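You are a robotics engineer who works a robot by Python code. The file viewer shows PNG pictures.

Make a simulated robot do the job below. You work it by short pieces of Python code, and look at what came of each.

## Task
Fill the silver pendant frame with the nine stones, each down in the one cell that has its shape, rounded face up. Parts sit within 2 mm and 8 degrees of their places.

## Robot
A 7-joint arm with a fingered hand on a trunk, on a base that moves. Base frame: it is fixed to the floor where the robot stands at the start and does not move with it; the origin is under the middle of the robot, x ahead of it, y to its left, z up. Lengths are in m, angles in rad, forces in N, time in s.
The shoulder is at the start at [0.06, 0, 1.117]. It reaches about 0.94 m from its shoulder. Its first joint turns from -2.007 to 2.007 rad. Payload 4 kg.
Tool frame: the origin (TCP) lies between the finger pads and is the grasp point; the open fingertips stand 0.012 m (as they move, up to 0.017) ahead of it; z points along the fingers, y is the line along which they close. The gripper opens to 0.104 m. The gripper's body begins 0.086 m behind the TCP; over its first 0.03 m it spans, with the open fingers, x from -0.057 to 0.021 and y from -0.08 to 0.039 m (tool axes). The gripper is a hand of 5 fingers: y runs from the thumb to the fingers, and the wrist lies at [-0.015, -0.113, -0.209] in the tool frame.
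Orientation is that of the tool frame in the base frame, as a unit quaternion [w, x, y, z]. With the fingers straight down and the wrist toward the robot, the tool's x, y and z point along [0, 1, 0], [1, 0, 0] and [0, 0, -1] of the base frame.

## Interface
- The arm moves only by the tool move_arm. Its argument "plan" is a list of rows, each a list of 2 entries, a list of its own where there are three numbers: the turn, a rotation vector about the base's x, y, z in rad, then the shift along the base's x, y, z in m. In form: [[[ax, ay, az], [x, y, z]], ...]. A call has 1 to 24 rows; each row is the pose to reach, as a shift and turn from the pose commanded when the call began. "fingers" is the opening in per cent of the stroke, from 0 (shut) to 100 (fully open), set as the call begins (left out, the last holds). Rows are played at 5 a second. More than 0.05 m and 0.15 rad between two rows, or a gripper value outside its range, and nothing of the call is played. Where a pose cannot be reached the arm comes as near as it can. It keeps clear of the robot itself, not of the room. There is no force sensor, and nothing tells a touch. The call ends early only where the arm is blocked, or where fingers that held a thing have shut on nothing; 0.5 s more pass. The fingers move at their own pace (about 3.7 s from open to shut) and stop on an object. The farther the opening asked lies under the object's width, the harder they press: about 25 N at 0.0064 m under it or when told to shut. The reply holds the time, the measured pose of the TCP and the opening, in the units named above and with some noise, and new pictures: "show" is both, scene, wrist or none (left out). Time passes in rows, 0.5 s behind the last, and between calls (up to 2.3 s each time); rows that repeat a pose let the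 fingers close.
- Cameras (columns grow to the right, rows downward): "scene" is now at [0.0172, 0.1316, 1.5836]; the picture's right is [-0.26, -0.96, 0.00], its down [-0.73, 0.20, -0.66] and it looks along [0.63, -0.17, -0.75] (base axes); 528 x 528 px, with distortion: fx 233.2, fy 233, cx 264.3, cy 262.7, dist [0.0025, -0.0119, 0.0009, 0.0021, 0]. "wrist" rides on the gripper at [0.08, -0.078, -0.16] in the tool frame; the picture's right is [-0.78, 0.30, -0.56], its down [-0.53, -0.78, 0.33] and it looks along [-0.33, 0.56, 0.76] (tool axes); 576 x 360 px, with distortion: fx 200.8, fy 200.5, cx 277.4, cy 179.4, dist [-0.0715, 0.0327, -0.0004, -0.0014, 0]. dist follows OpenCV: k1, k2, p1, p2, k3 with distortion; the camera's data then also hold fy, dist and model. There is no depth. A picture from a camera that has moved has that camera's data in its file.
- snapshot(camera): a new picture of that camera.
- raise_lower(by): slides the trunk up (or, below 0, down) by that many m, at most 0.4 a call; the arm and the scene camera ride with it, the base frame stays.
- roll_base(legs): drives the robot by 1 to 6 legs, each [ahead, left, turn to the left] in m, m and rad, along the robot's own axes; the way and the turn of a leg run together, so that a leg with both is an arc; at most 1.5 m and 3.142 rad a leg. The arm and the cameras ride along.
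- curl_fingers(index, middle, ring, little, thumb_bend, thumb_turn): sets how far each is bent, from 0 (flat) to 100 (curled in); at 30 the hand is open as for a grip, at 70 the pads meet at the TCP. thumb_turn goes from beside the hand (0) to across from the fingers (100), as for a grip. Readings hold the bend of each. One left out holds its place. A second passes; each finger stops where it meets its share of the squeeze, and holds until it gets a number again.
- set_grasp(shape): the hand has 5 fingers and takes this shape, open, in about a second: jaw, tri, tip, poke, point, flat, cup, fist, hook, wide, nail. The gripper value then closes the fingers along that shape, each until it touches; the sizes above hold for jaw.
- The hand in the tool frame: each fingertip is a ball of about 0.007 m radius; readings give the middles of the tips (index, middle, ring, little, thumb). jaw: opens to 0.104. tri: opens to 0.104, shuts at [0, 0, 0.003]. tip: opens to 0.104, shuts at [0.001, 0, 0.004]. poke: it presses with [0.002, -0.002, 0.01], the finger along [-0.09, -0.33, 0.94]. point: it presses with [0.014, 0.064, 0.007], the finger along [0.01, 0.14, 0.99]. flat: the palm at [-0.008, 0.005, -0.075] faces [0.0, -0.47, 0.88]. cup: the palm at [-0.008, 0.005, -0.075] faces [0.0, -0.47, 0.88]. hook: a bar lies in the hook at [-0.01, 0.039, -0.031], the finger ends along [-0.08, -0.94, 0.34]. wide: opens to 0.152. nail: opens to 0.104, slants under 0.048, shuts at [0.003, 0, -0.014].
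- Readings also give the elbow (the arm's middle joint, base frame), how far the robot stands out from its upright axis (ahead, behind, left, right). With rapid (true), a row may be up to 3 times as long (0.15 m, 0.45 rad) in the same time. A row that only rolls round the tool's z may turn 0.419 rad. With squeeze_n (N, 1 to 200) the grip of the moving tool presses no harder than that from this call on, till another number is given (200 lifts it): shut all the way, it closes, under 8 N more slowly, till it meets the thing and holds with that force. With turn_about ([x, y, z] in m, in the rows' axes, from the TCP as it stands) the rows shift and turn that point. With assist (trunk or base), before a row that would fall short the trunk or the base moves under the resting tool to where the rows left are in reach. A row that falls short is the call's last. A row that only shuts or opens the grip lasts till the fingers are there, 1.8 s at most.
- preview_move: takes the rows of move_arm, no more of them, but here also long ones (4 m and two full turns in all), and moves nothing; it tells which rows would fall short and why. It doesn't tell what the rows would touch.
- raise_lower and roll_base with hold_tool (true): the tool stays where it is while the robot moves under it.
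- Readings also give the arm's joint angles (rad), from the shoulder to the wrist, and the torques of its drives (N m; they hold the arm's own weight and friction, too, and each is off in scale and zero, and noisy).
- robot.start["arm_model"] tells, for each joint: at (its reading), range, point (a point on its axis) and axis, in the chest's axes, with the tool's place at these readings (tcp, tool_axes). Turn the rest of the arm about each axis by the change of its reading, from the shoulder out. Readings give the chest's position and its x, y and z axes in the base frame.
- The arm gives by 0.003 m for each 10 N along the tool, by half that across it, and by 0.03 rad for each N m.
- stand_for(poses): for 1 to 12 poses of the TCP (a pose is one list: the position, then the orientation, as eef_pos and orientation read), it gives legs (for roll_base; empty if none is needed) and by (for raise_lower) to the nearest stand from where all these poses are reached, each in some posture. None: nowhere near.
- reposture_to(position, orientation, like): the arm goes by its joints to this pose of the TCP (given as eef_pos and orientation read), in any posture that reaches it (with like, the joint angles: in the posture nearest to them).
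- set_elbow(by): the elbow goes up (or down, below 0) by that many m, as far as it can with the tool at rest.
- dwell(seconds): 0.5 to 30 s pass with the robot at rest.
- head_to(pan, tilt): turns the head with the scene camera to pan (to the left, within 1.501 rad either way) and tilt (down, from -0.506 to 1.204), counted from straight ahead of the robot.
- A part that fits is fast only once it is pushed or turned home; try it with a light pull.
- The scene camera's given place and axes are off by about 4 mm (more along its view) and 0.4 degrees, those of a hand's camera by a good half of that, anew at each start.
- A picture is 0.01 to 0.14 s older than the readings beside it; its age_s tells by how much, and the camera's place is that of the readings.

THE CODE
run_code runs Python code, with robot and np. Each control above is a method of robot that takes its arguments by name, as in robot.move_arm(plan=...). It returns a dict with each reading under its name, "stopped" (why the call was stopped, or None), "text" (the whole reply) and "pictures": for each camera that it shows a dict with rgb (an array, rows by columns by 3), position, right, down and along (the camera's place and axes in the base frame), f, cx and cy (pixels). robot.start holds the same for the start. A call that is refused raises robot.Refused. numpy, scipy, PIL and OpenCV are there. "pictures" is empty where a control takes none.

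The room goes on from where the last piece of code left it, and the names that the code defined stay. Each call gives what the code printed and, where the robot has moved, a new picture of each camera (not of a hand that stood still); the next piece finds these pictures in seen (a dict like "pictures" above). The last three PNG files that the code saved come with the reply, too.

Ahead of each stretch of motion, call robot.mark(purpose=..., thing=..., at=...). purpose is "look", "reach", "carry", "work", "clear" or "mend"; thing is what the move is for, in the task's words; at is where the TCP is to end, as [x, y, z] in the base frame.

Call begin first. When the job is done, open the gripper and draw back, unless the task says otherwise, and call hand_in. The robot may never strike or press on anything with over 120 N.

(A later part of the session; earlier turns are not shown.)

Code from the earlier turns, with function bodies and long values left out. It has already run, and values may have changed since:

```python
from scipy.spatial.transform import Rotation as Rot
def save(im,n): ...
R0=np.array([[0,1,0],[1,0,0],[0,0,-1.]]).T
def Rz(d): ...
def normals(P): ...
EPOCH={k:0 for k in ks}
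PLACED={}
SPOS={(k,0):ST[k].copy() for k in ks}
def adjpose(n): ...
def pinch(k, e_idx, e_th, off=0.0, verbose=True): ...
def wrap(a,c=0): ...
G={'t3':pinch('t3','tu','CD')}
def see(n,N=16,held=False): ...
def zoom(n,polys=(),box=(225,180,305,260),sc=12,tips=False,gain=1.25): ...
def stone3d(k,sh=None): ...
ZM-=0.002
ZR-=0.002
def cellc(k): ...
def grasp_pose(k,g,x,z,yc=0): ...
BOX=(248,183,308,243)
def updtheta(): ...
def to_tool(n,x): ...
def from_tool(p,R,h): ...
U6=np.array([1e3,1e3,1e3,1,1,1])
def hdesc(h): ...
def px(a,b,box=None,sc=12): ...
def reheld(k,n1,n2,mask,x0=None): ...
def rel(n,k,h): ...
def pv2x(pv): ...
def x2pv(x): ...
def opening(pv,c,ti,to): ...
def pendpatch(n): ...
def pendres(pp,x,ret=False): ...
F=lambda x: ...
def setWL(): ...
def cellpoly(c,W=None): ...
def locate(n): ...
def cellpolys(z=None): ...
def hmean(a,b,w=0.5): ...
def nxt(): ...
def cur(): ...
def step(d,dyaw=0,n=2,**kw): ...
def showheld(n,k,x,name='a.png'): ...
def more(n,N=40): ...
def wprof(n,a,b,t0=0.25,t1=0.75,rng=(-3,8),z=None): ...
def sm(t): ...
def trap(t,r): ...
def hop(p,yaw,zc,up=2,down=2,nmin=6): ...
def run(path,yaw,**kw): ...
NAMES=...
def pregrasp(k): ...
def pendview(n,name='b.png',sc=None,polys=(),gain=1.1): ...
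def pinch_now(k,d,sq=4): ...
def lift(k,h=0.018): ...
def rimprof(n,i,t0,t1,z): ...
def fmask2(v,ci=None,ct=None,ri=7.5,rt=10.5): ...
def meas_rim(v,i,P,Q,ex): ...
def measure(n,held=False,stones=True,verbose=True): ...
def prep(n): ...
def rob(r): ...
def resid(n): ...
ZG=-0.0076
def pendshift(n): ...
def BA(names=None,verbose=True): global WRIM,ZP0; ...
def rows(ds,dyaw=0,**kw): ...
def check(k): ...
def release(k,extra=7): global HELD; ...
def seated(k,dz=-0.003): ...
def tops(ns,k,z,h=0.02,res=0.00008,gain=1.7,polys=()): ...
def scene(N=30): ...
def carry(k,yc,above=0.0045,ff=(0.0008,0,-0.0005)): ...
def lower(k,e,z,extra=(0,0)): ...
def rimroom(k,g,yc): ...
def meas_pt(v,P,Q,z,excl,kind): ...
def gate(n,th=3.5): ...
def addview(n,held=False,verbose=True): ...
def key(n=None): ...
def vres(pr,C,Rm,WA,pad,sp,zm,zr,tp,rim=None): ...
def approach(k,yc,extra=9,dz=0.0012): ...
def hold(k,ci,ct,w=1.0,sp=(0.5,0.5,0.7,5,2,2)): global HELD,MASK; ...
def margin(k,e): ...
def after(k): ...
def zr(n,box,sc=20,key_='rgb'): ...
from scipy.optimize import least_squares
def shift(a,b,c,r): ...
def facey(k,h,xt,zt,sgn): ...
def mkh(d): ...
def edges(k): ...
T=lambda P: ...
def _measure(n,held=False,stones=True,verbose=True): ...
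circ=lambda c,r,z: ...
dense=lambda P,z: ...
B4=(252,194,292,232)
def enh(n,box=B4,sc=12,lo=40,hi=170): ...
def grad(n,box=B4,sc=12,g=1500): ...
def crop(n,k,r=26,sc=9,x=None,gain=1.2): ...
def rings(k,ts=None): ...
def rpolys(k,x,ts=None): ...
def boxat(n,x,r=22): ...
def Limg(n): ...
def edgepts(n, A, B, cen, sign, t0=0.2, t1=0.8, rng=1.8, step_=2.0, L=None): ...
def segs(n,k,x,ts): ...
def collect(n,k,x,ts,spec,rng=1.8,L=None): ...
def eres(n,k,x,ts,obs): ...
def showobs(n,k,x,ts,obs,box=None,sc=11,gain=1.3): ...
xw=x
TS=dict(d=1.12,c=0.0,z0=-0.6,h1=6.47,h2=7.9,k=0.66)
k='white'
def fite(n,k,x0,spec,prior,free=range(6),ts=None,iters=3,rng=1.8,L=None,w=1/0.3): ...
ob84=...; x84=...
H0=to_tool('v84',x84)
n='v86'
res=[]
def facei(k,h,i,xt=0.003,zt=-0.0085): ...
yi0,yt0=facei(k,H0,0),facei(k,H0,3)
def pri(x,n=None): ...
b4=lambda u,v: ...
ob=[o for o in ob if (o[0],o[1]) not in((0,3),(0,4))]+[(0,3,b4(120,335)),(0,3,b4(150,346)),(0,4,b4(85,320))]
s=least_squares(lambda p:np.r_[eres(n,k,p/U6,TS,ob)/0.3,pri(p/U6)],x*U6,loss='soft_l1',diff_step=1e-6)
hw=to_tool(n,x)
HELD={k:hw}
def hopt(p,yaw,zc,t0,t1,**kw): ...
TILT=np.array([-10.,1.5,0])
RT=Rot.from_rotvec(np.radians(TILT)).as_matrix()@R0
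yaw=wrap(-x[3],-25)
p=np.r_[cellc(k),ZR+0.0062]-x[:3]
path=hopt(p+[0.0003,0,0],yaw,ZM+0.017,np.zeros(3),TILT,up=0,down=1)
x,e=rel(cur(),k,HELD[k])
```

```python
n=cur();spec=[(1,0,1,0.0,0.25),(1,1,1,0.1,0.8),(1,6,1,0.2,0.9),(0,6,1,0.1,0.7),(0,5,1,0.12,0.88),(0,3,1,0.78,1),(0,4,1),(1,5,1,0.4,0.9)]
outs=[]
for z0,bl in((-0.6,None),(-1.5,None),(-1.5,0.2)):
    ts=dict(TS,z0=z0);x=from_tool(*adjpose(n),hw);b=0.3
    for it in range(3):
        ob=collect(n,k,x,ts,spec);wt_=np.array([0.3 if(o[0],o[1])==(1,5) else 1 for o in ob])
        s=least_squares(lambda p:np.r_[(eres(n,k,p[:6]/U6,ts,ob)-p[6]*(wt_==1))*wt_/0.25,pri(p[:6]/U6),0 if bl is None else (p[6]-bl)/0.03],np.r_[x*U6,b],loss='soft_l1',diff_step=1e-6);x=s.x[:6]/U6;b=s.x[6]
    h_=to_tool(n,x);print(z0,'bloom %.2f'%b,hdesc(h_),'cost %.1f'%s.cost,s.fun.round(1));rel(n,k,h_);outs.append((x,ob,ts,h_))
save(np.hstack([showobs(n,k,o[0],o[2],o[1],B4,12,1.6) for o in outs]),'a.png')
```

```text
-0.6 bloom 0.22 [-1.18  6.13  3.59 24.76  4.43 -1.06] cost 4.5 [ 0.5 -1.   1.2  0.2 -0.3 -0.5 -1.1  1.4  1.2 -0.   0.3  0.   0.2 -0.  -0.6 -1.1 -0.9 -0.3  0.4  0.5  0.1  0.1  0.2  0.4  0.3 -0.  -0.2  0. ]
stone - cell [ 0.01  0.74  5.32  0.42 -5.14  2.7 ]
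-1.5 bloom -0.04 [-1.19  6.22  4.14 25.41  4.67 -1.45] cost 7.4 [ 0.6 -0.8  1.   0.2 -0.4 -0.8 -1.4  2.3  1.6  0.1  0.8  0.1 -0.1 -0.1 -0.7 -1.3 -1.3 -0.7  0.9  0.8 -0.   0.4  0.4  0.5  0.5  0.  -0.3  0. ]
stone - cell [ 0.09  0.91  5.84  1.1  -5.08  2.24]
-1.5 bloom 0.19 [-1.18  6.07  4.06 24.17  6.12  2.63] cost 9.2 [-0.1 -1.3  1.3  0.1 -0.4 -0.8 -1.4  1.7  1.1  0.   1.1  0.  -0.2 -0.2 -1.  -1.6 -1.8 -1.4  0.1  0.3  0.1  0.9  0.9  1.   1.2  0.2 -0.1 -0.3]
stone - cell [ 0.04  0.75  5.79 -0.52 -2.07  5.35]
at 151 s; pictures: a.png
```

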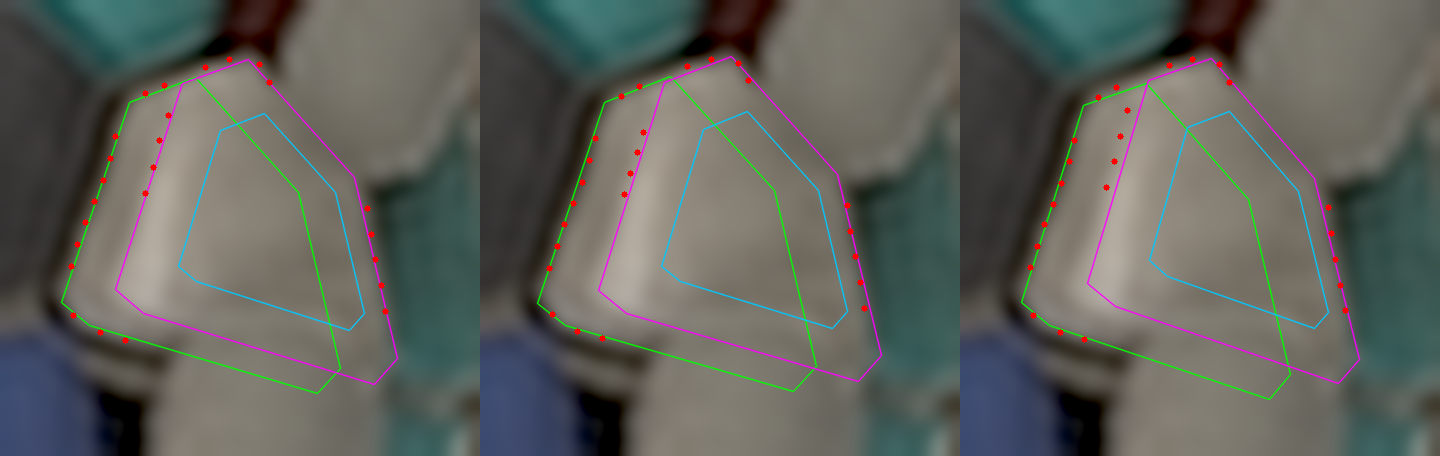

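```python
HELD[k]=mkh([-1.18,6.05,3.6,24.6,6.3,-1.0])
def under(e):return e+np.r_[-5*np.sin(np.radians(e[5])),5*np.sin(np.radians(e[4])),0,0,0,0]
def check2(k,ref,ci,ct,cs,N=40):
    see(nxt(),N,held=True);n=cur();x,e=rel(n,k,HELD[k]);print('under',under(e)[:2].round(2),'margin %.2f'%margin(k,under(e)))
    save(np.hstack([zoom(n,box=BOX,gain=1.5),zoom(n,rpolys(k,x)[:2]+cellpolys(),box=BOX,gain=1.5)]),'a.png')
    print(n,'idx',shift(ref,n,px(*ci),7),'joint',shift(ref,n,px(530,45),7),'thumb',shift(ref,n,px(*ct),6),'stone',shift(ref,n,px(*cs),4.5));return e
d=np.array([0.1,-0.25,-3.3]);rows([d*[1,1,0.3],d*[1,1,0.7],d,d]);e=check2(k,'v87',(440,140),(280,700),(210,380))
```

```text
t 151.5 stopped None cmd [ 0.722  -0.1406  0.8185] err mm [-0.5  0.9  0.5] deg [-0.2  -0.03  0.26] w 0.0118 q [0.857, 1.112, 0.857, 1.868, 1.052, -0.869, -1.478] chest z 1.118
 tips [0.0027, 0.0132, -0.0127] [0.0023, -0.0163, -0.0141] tau [0.09, -16.54, 4.72, -1.97, -0.61, -0.25, 0.02]
v88 0 19 14 {}
v88 dp mm [ 0.31 -0.44  0.61] deg [-0.06 -0.01 -0.03] sd 0.47
  true-cmd mm [-0.02  0.2   0.61] deg [-0.23 -0.04  0.06] tcp above mat 6.39
stone - cell [ 0.49  0.24  3.86  0.23 -3.39  1.94]
under [ 0.32 -0.06] margin 0.30
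v88 idx (array([ 0.23, -0.05]), np.float64(0.07)) joint (array([-0.01, -0.04]), np.float64(0.06)) thumb (array([0.26, 0.12]), np.float64(0.06)) stone (array([0.48, 0.48]), np.float64(0.15))
at 152 s; pictures: scene, wrist, a.png
```

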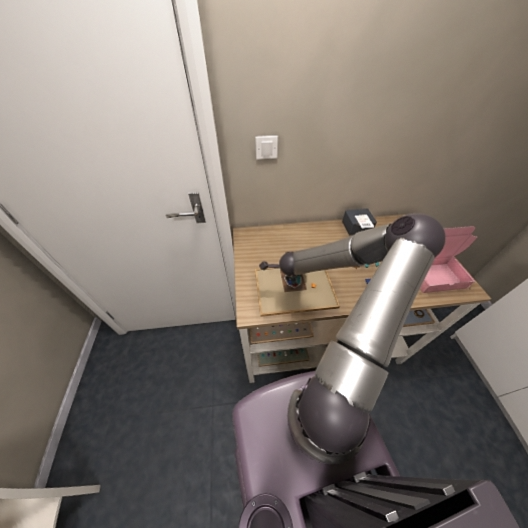

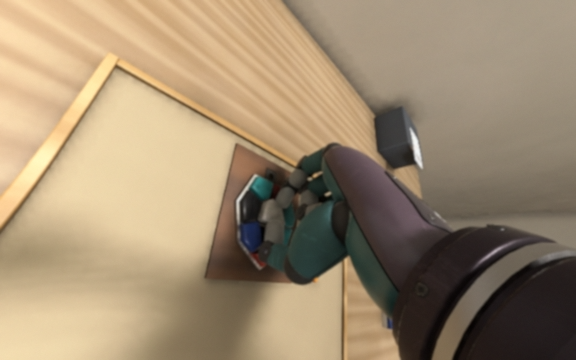

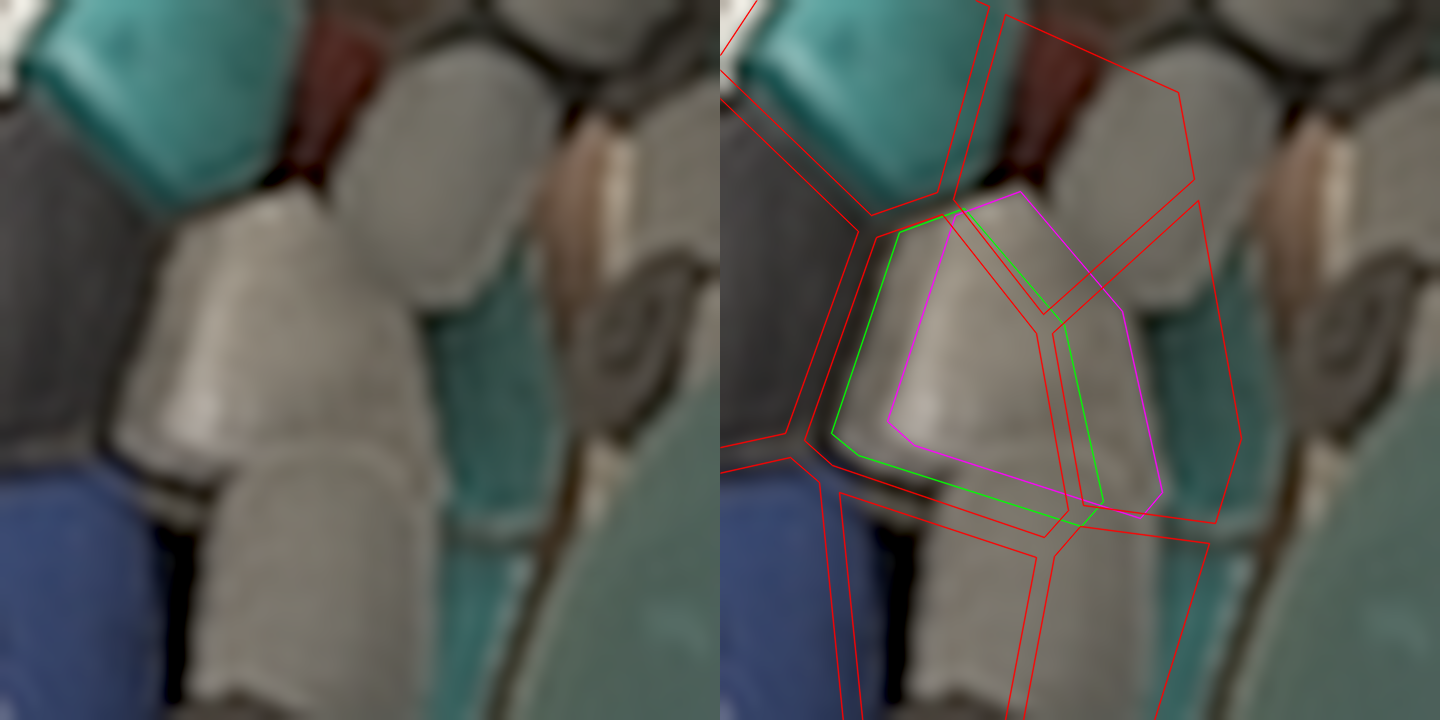

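```python
def fitw(n,h0,spec=spec,tp=2.0):
    x0=from_tool(*adjpose(n),h0);x=x0.copy()
    for it in range(2):
        ob=collect(n,k,x,TS,spec);wt_=np.array([0.3 if(o[0],o[1])==(1,5) else 1 for o in ob])
        s=least_squares(lambda p:np.r_[(eres(n,k,p/U6,TS,ob)-0.25*(wt_==1))*wt_/0.25,pri(p/U6,n),(p-x0*U6)[4:]/tp],x*U6,loss='soft_l1',diff_step=1e-6);x=s.x/U6
    h_=to_tool(n,x);print(n,hdesc(h_),'cost %.1f'%s.cost);xx,e=rel(n,k,h_);print('under',under(e)[:2].round(2));return h_,x,ob
o1=fitw('v87',HELD[k]);o2=fitw('v88',HELD[k])
for n in('v87','v88'):
    x=from_tool(*adjpose(n),HELD[k]);ob=collect(n,k,x,TS,spec);r=eres(n,k,x,TS,ob);kk=[(o[0],o[1]) for o in ob];print({a:round(float(np.mean([q for q,b in zip(r,kk) if b==a])),2) for a in sorted(set(kk))})
print('palm',shift('v87','v88',np.array([340,215]),8))
save(np.hstack([enh(n,BOX,12,25,140) for n in('v87','v88')]),'a.png')
```

```text
v87 [-1.18  6.12  3.6  24.81  4.95 -0.89] cost 4.9
stone - cell [ 0.01  0.73  5.33  0.45 -4.6   2.64]
under [-0.22  0.33]
v88 [-1.22  5.9   3.87 25.92  5.7  -0.84] cost 5.5
stone - cell [ 0.42  0.15  4.15  1.55 -3.87  2.33]
under [ 0.22 -0.18]
{(0, 3): 0.42, (0, 4): 0.4, (0, 5): 0.25, (0, 6): 0.23, (1, 0): -0.03, (1, 1): 0.34, (1, 5): 0.6, (1, 6): 0.7}
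{(0, 3): 0.53, (0, 4): 0.35, (0, 5): -0.15, (0, 6): 0.07, (1, 0): 0.25, (1, 1): 0.56, (1, 5): 0.26, (1, 6): 0.52}
palm (array([-0.05, -0.14]), np.float64(0.1))
at 152 s; pictures: a.png
```

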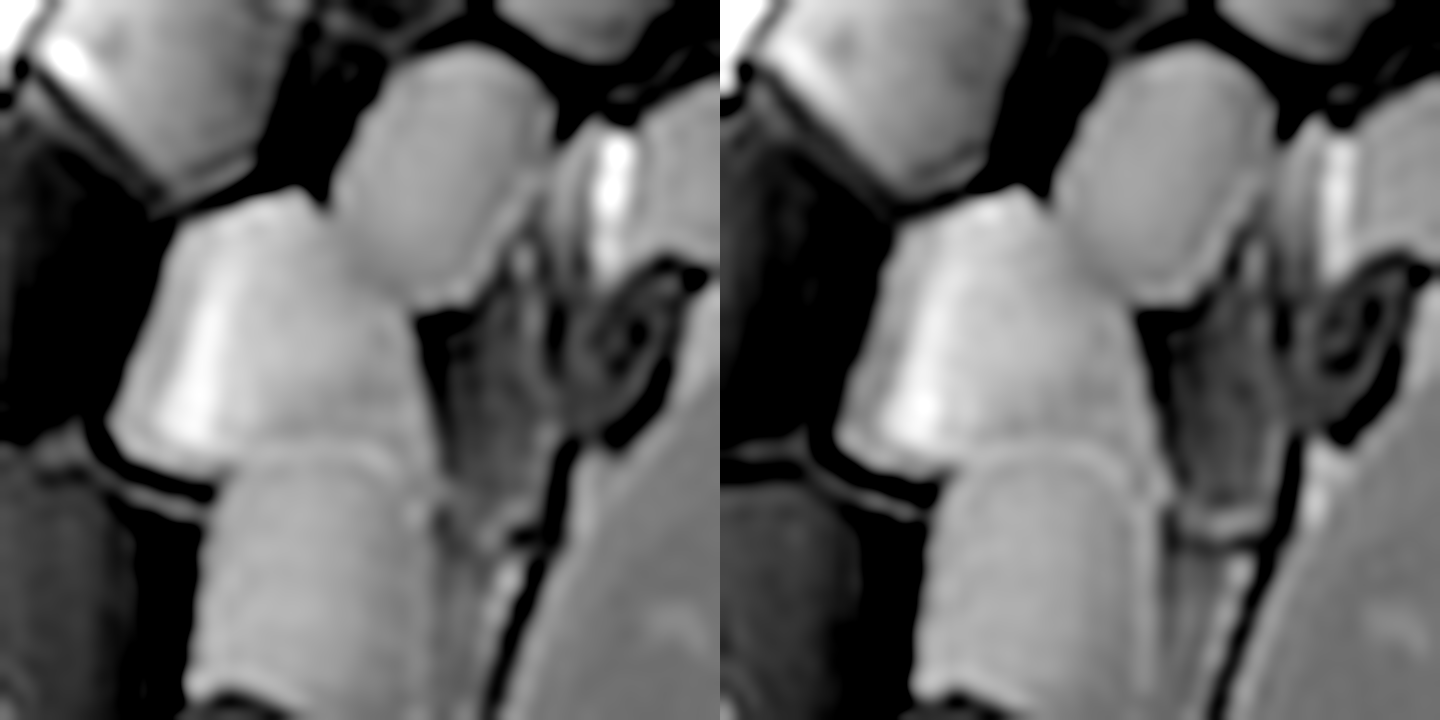

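```python
HELD[k]=hmean(HELD[k],o2[0],0.6)
d=np.array([-0.15,0.05,-1.1]);rows([d*[1,1,0.5],d,d]);e=check2(k,'v87',(440,140),(280,700),(210,380));o3=fitw(cur(),HELD[k])
```

```text
t 152.2 stopped None cmd [ 0.7219 -0.1405  0.8174] err mm [-0.4  0.8  1.2] deg [-0.14 -0.13  0.2 ] w 0.0124 q [0.857, 1.112, 0.857, 1.868, 1.049, -0.871, -1.475] chest z 1.118
 tips [0.0027, 0.0132, -0.0127] [0.0024, -0.0162, -0.0154] tau [-0.08, -15.34, 4.39, -1.6, -0.43, -0.13, 0.02]
v89 0 19 14 {}
v89 dp mm [ 0.26 -0.44  0.66] deg [-0.07 -0.   -0.01] sd 0.47
  true-cmd mm [0.06 0.21 1.38] deg [-0.22 -0.12  0.05] tcp above mat 6.06
stone - cell [ 0.38  0.24  3.71  1.01 -3.66  2.1 ]
under [ 0.19 -0.08] margin 0.33
v89 idx (array([0.06, 0.21]), np.float64(0.23)) joint (array([ 0.26, -0.11]), np.float64(0.13)) thumb (array([0.52, 0.28]), np.float64(0.07)) stone (array([0.63, 0.39]), np.float64(0.14))
v89 [-1.21  5.76  4.02 25.61  5.55 -0.35] cost 5.3
stone - cell [ 0.32  0.1   4.    1.18 -3.79  2.76]
under [ 0.07 -0.23]
at 152 s; pictures: scene, wrist, a.png
```

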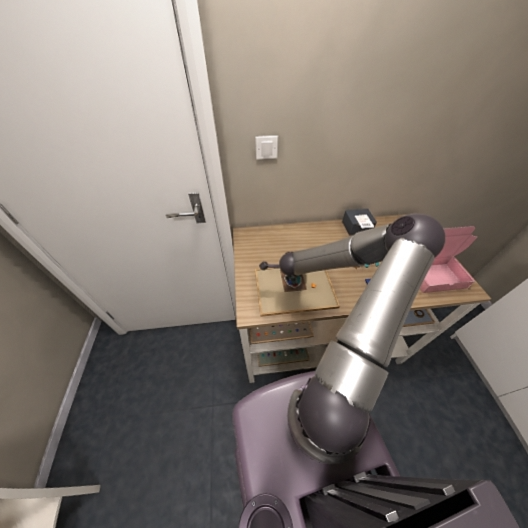

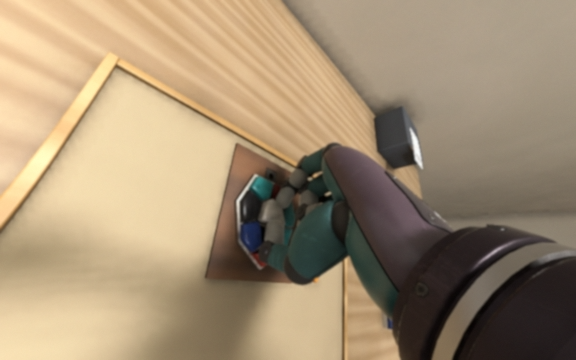

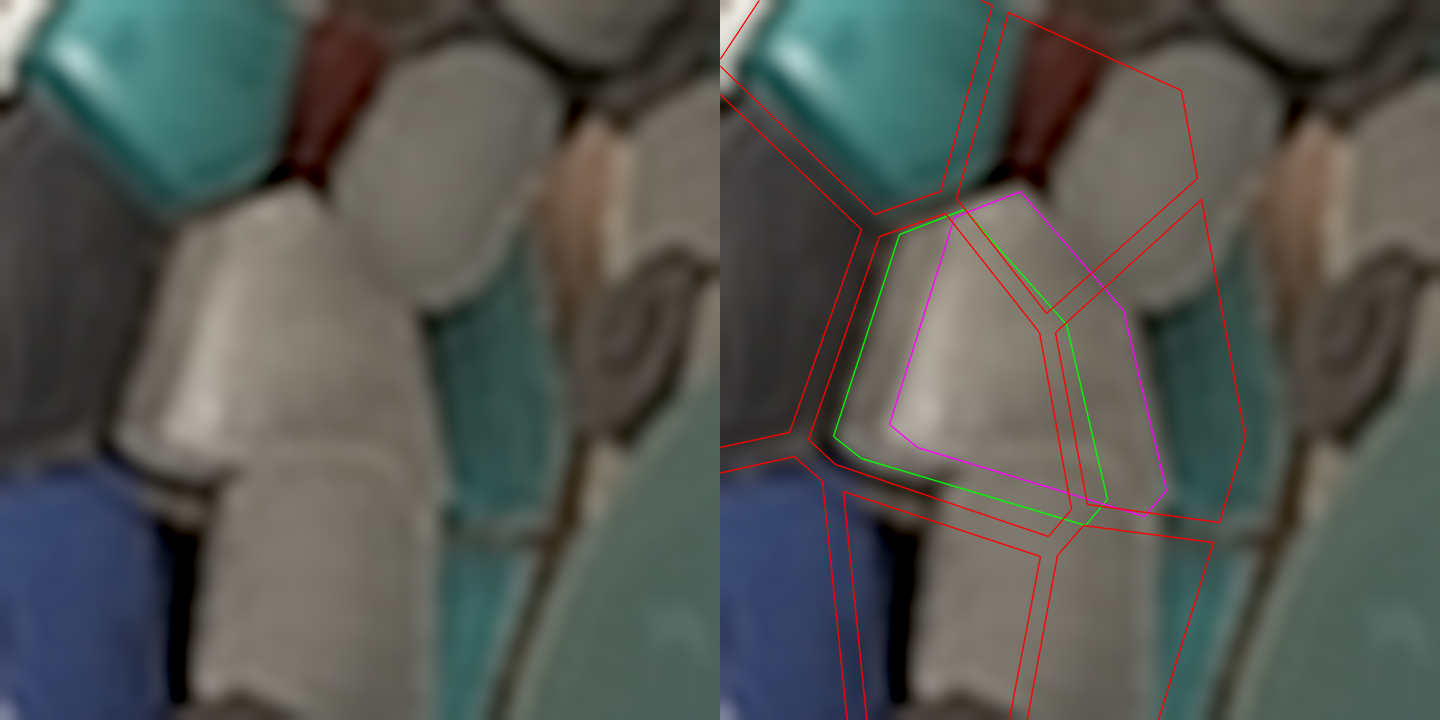

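```python
more(cur(),60)
def eline(n,a,b,cen,sign):
    A,B=np.array(px(*a)),np.array(px(*b));pts=np.array(edgepts(n,A,B,np.array(px(*cen)),sign,0.05,0.95,step_=1.0));e=(B-A)/np.linalg.norm(B-A);m=np.array([-e[1],e[0]]);m*=np.sign(((A+B)/2-np.array(px(*cen)))@m)
    return ((pts-A)@m).mean() if len(pts) else np.nan,m
for nm,a,b,c in[('idx left',(335,170),(385,80),(440,160)),('idx topR',(505,50),(545,85),(440,160)),('idx bot',(420,310),(460,305),(440,160)),('joint bot',(570,68),(620,62),(600,0)),('joint left',(497,5),(540,50),(600,0)),('thumb left',(200,540),(188,680),(320,600)),('thumb base',(215,708),(290,700),(320,600)),('qx',(160,270),(118,400),(280,350)),('rs',(417,325),(437,430),(280,350)),('wt',(150,468),(205,482),(280,350)),('pq',(200,220),(285,188),(280,350))]:
    v_=[eline(n,a,b,c,1) for n in('v87','v88','v89')];print(nm,v_[0][1].round(2),[round(q[0]-v_[0][0],2) for q in v_[1:]])
save(np.hstack([enh(n,(240,170,310,255),10,20,140) for n in('v87','v89')]),'a.png')
```

```text
idx left [-0.87 -0.49] [np.float64(-0.04), np.float64(-0.09)]
idx topR [ 0.66 -0.75] [np.float64(0.07), np.float64(0.41)]
idx bot [0.12 0.99] [np.float64(-0.2), np.float64(-0.22)]
joint bot [0.12 0.99] [np.float64(-0.07), np.float64(-0.14)]
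joint left [-0.72  0.69] [np.float64(-0.06), np.float64(-0.39)]
thumb left [-1.   -0.09] [np.float64(-0.42), np.float64(-0.53)]
thumb base [0.11 0.99] [np.float64(0.07), np.float64(0.13)]
qx [-0.95 -0.31] [np.float64(-0.42), np.float64(-0.61)]
rs [ 0.98 -0.19] [np.float64(0.24), np.float64(0.44)]
wt [-0.25  0.97] [np.float64(0.11), np.float64(0.05)]
pq [-0.35 -0.94] [np.float64(-0.19), np.float64(-0.21)]
at 152 s; pictures: a.png
```

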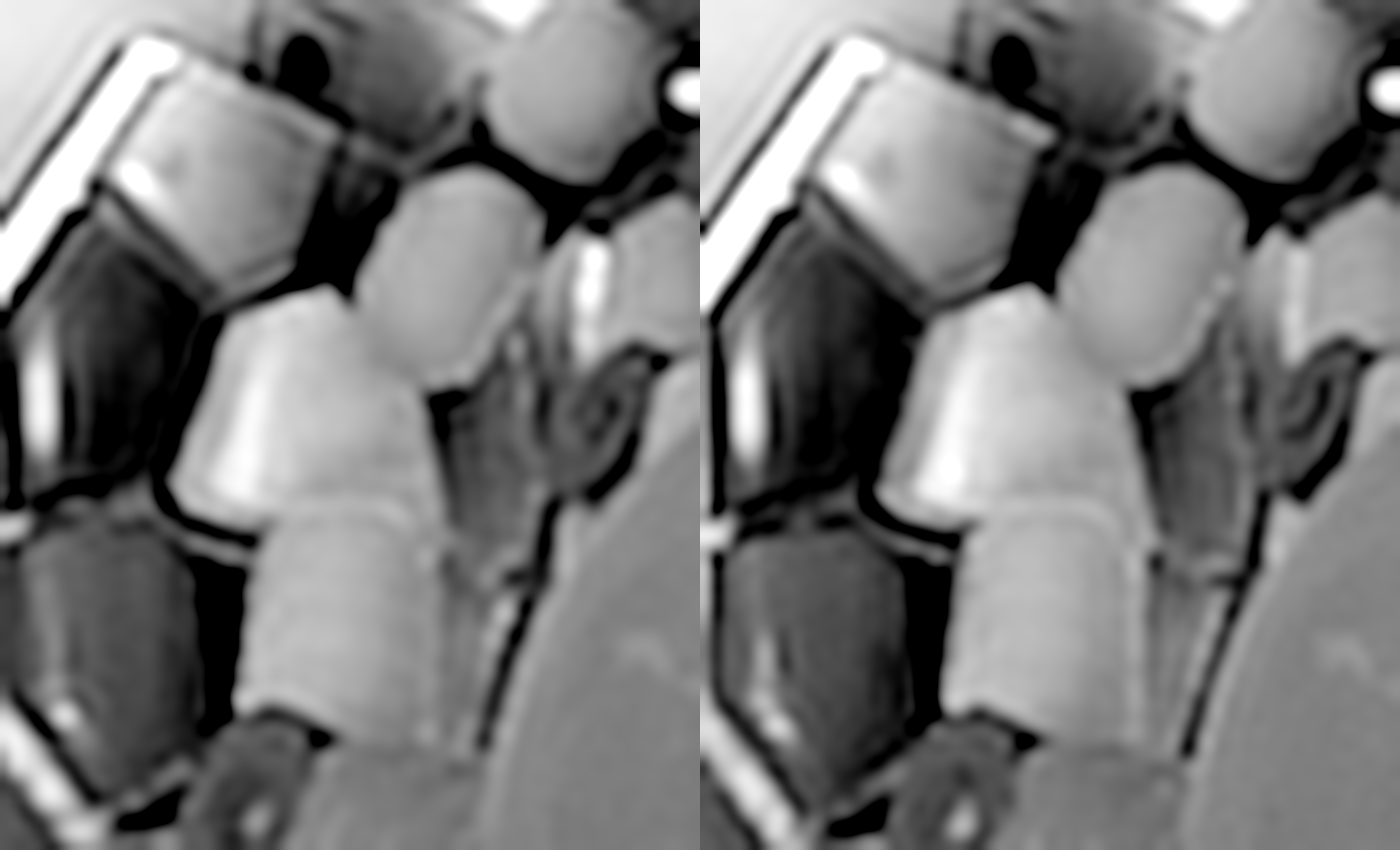

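```python
release('white',extra=1.0);pendview(cur(),'b.png',polys=sum([seated(k,-0.002) for k in PLACED],[]),gain=1.5)
```

```text
t 153.4 stopped None cmd [ 0.7219 -0.1405  0.8174] err mm [-0.3  0.2  1.6] deg [-0.3  -0.1   0.21] w 0.0182 q [0.857, 1.114, 0.857, 1.868, 1.049, -0.871, -1.475] chest z 1.118
[0.0031, 0.0153, -0.014] [0.0019, -0.018, -0.015] [0.49, -17.08, 4.87, -1.99, -0.44, -0.27, -0.02]
v90 0 18 14 {}
v90 dp mm [-0.12  0.42 -0.69] deg [-0.03 -0.02 -0.04] sd 0.47
  true-cmd mm [-0.16  0.63  0.82] deg [-0.3  -0.12  0.09] tcp above mat 5.51
at 153 s; pictures: scene, wrist, a.png, b.png
```

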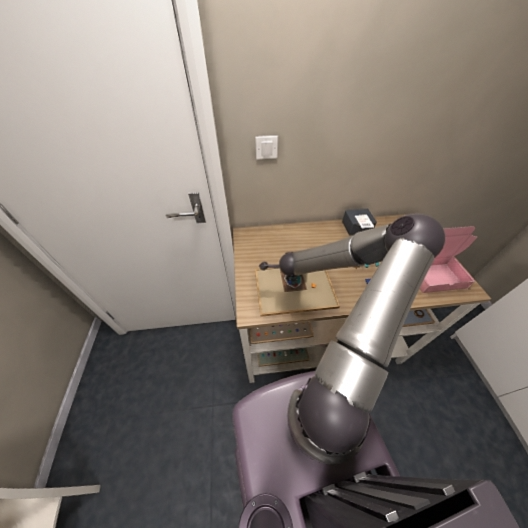

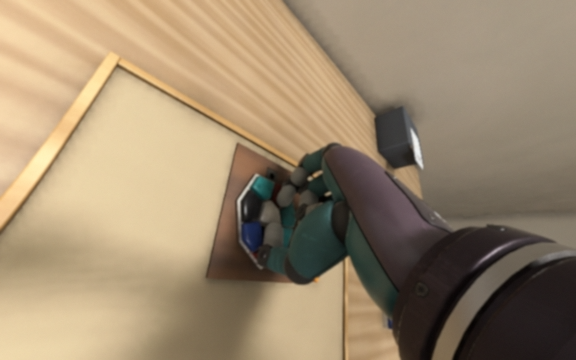

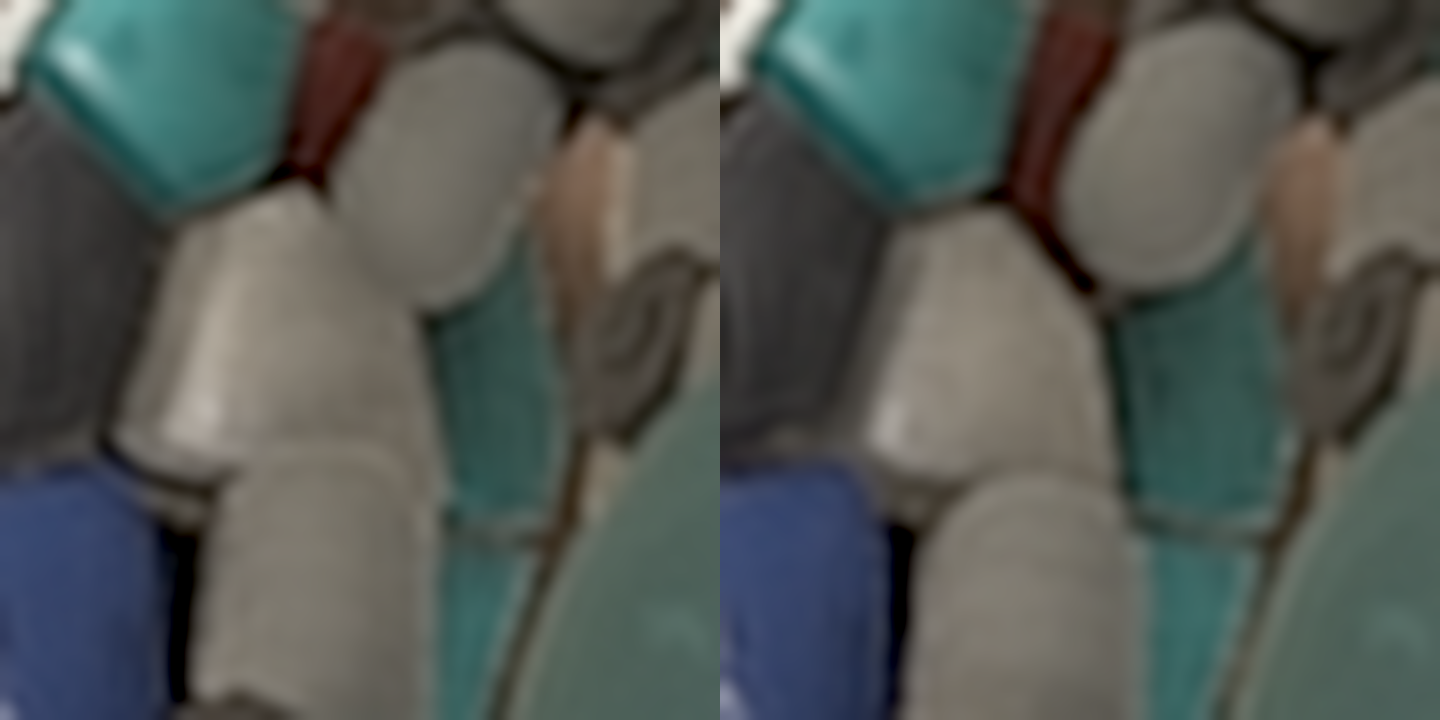

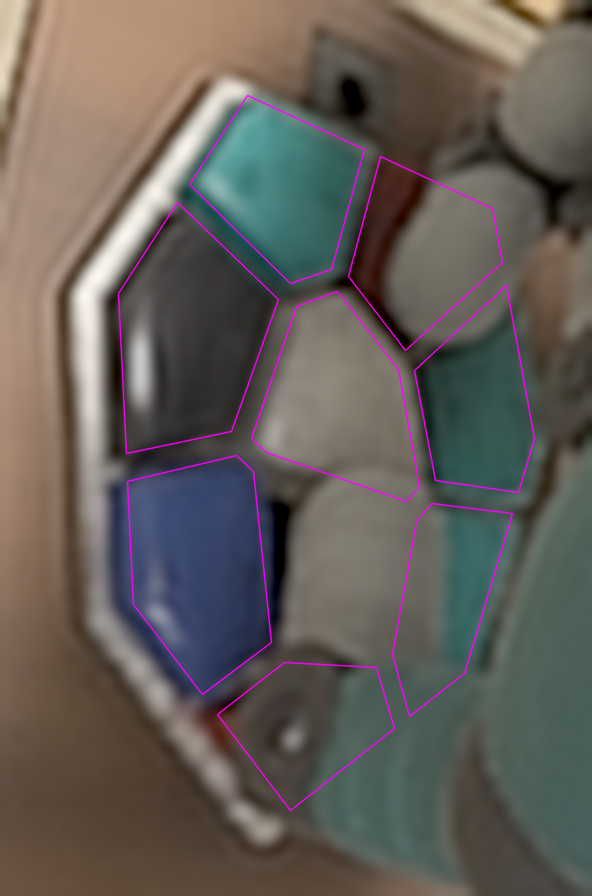

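```python
k='or';G[k]=pinch(k,'wt','uv');print(SPOS[k,0])
p,yaw=grasp_pose(k,G[k],SPOS[k,EPOCH[k]],ZM+ZG,-39)
robot.mark(purpose='reach',thing=NAMES[k],at=(p+[0,0,0.003]).round(4).tolist())
path=hop(p+[0.0003,0,0.0042],yaw,ZM+0.017);n_=len(path)
path=[(q,R@R0.T@Rot.from_rotvec(np.radians(TILT)*(1-sm(max(0,i-0.5)/(n_-3.5)))).as_matrix()@R0) for i,(q,R) in enumerate(path)]
run(path,yaw,fingers=22.0/1.04);see(nxt(),40);d=pregrasp(k)
pendview(cur(),'b.png',polys=sum([seated(k,-0.002) for k in PLACED],[]))
```

```text
or width 14.8 overlap -7.3..5.1 t 0.0 wedge -8 axis -6.9
[  0.6687  -0.2017 -31.8673]
t 155.8 stopped None cmd [ 0.6678 -0.2045  0.8093] err mm [-1.   0.9  0.3] deg [0.   0.   0.08] w 0.0222 q [1.131, 1.131, 0.874, 1.995, 0.873, -0.824, -1.196] chest z 1.117
 tips [0.0034, 0.0186, -0.0132] [0.002, -0.0191, -0.0151] tau [-0.27, -16.26, 5.17, -1.76, -0.71, -0.4, 0.06]
v91 0 21 15 {'or': -31.1}
v91 dp mm [ 0.27  0.66 -0.66] deg [ 0.06  0.02 -0.  ] sd 0.58
  true-cmd mm [-0.24  1.74 -0.5 ] deg [ 0.1  -0.01 -0.02] tcp above mat -3.90
fit [  0.6694  -0.202  -30.8433] map [  0.6687  -0.2017 -31.8673] sd 0.69
to go [-0.06 -1.74 -3.7 ] 0.0
at 156 s; pictures: scene, wrist, a.png, b.png
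```

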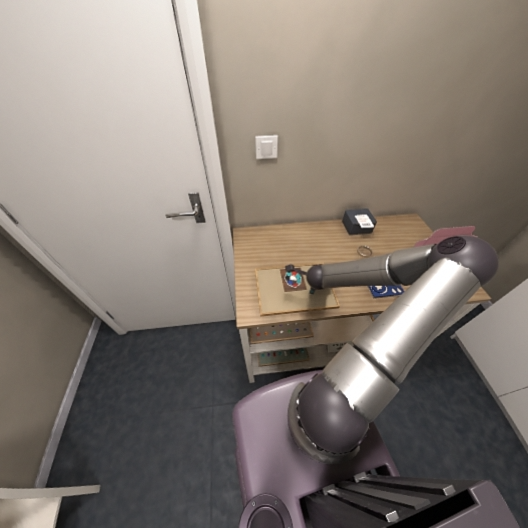

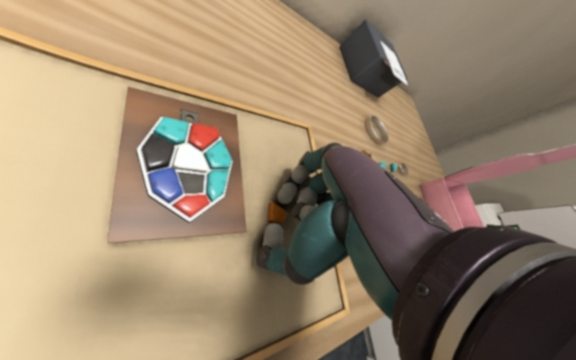

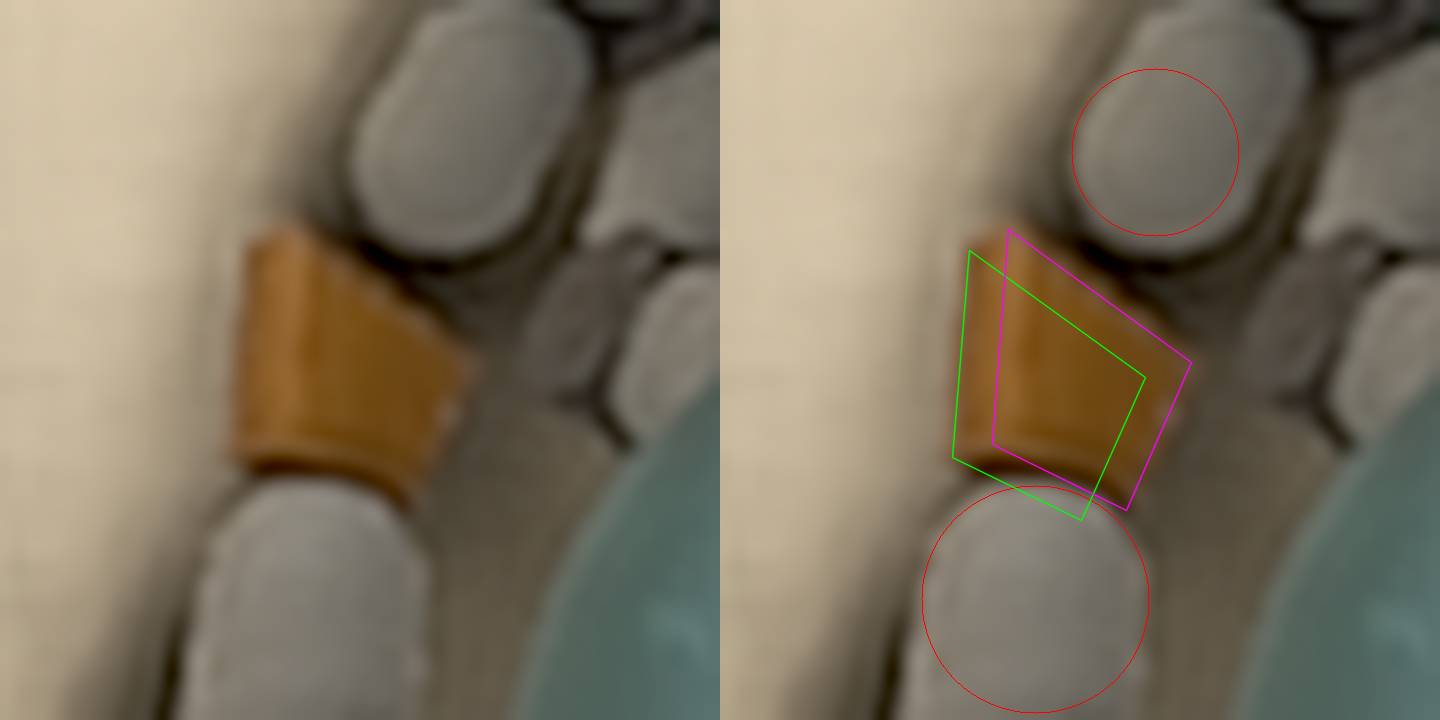

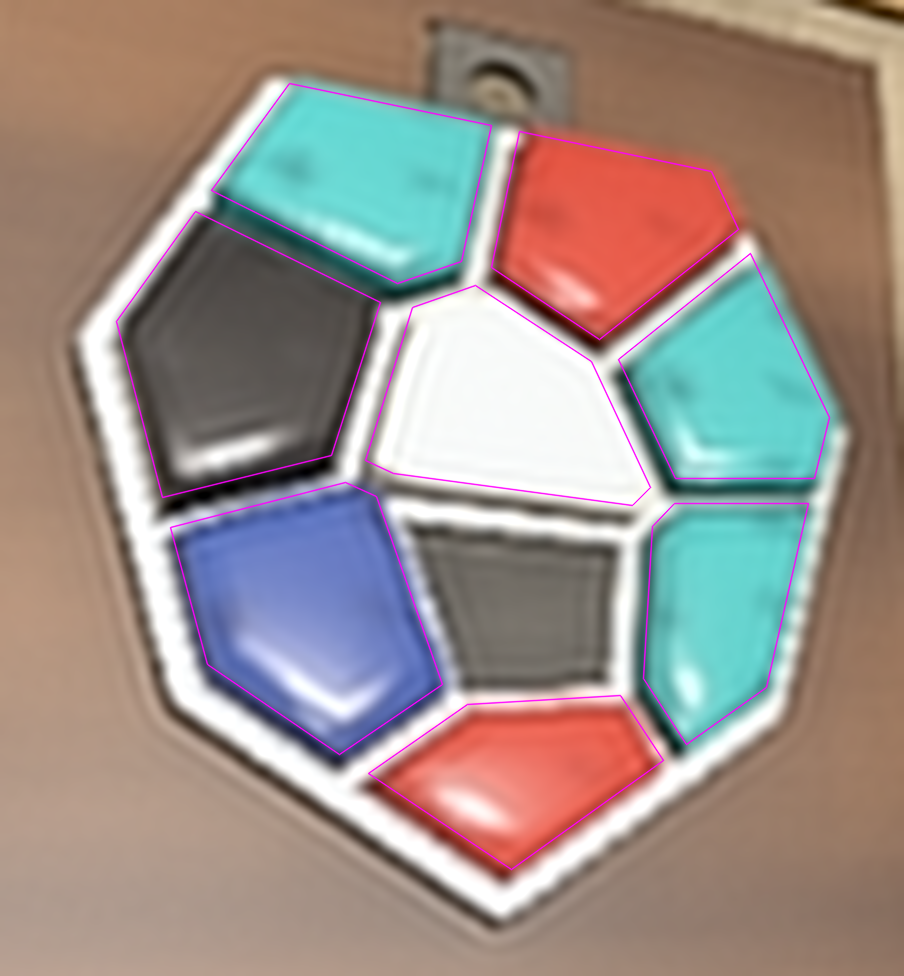

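```python
more(cur(),40);pinch_now('or',np.array([0.4,-1.1,-1.0]),sq=4);nA=cur();more(nA,50)
```

```text
t 156.5 stopped None cmd [ 0.6682 -0.2056  0.8083] err mm [-0.7  0.5  0.2] deg [-0.15  0.05  0.08] w 0.0222 q [1.131, 1.134, 0.871, 1.99, 0.871, -0.822, -1.197] chest z 1.117
 tips [0.0034, 0.0186, -0.0132] [0.002, -0.0191, -0.0151] tau [0.33, -16.26, 5.13, -1.92, -0.52, -0.22, -0.03]
t 158.0 stopped None cmd [ 0.6682 -0.2056  0.8083] err mm [0.5 1.  1.8] deg [-0.1  -0.05  0.08] w 0.0101 q [1.133, 1.131, 0.873, 1.991, 0.873, -0.82, -1.199] chest z 1.1171
 tips [0.0031, 0.0121, -0.0126] [0.0027, -0.0136, -0.0166] tau [0.13, -16.32, 5.08, -1.52, -0.41, -0.16, -0.07]
v92 0 24 15 {}
v92 dp mm [-0.78  0.54 -1.25] deg [0.06 0.05 0.  ] sd 0.45
  true-cmd mm [-0.14  1.4   0.37] deg [0.05 0.05 0.01] tcp above mat -4.03
at 158 s; pictures: scene, wrist, a.png
```

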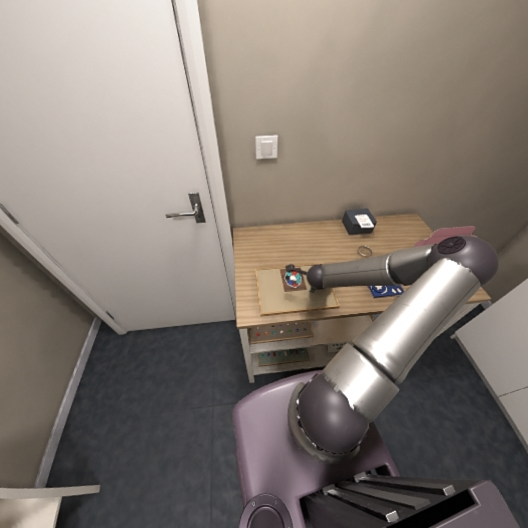

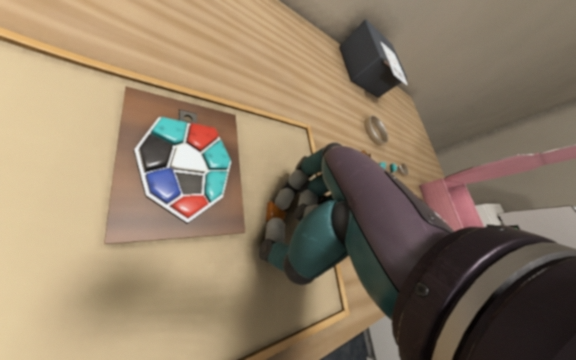

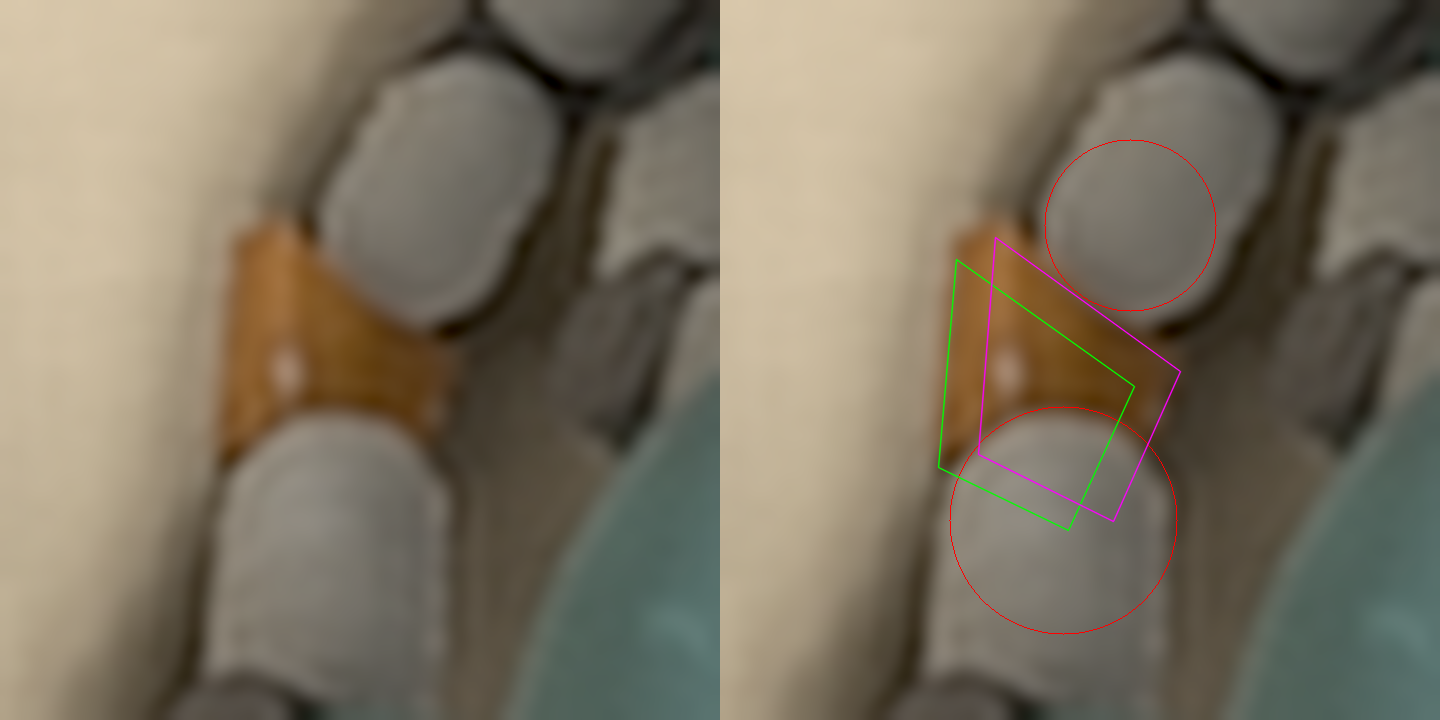

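```python
lift('or',h=0.019);nB=cur();more(nB,60);hold('or',(412,232),(334,525),sp=(0.7,0.7,1.0,5,3,3))
```

```text
t 159.3 stopped None cmd [ 0.6682 -0.2056  0.8273] err mm [-2.1  0.6 -1.5] deg [-0.1  -0.05  0.08] w 0.0102 q [1.14, 1.077, 0.888, 2.005, 0.929, -0.801, -1.223] chest z 1.117
 tips [0.003, 0.0107, -0.0135] [0.0026, -0.0136, -0.0153] tau [0.67, -16.76, 5.6, -1.62, -0.51, -0.22, -0.06]
v93 0 23 15 {}
v93 dp mm [ 1.14  0.14 -0.01] deg [ 0.06  0.01 -0.04] sd 0.42
  true-cmd mm [-0.52  0.73 -1.17] deg [ 0.01  0.03 -0.07] tcp above mat 13.43
before [-1.11  2.34  4.02  6.92 -0.01 -0.07]
on mat [-0.35  2.92  4.03  4.37 -0.01 -0.07] sd 0.81
v93 held [-0.48  3.41  3.52  3.46 -0.44 -0.81] sd 0.65 [0.11 0.17 0.25 0.82 0.93 0.96]
at 159 s; pictures: scene, wrist, a.png, b.png
```

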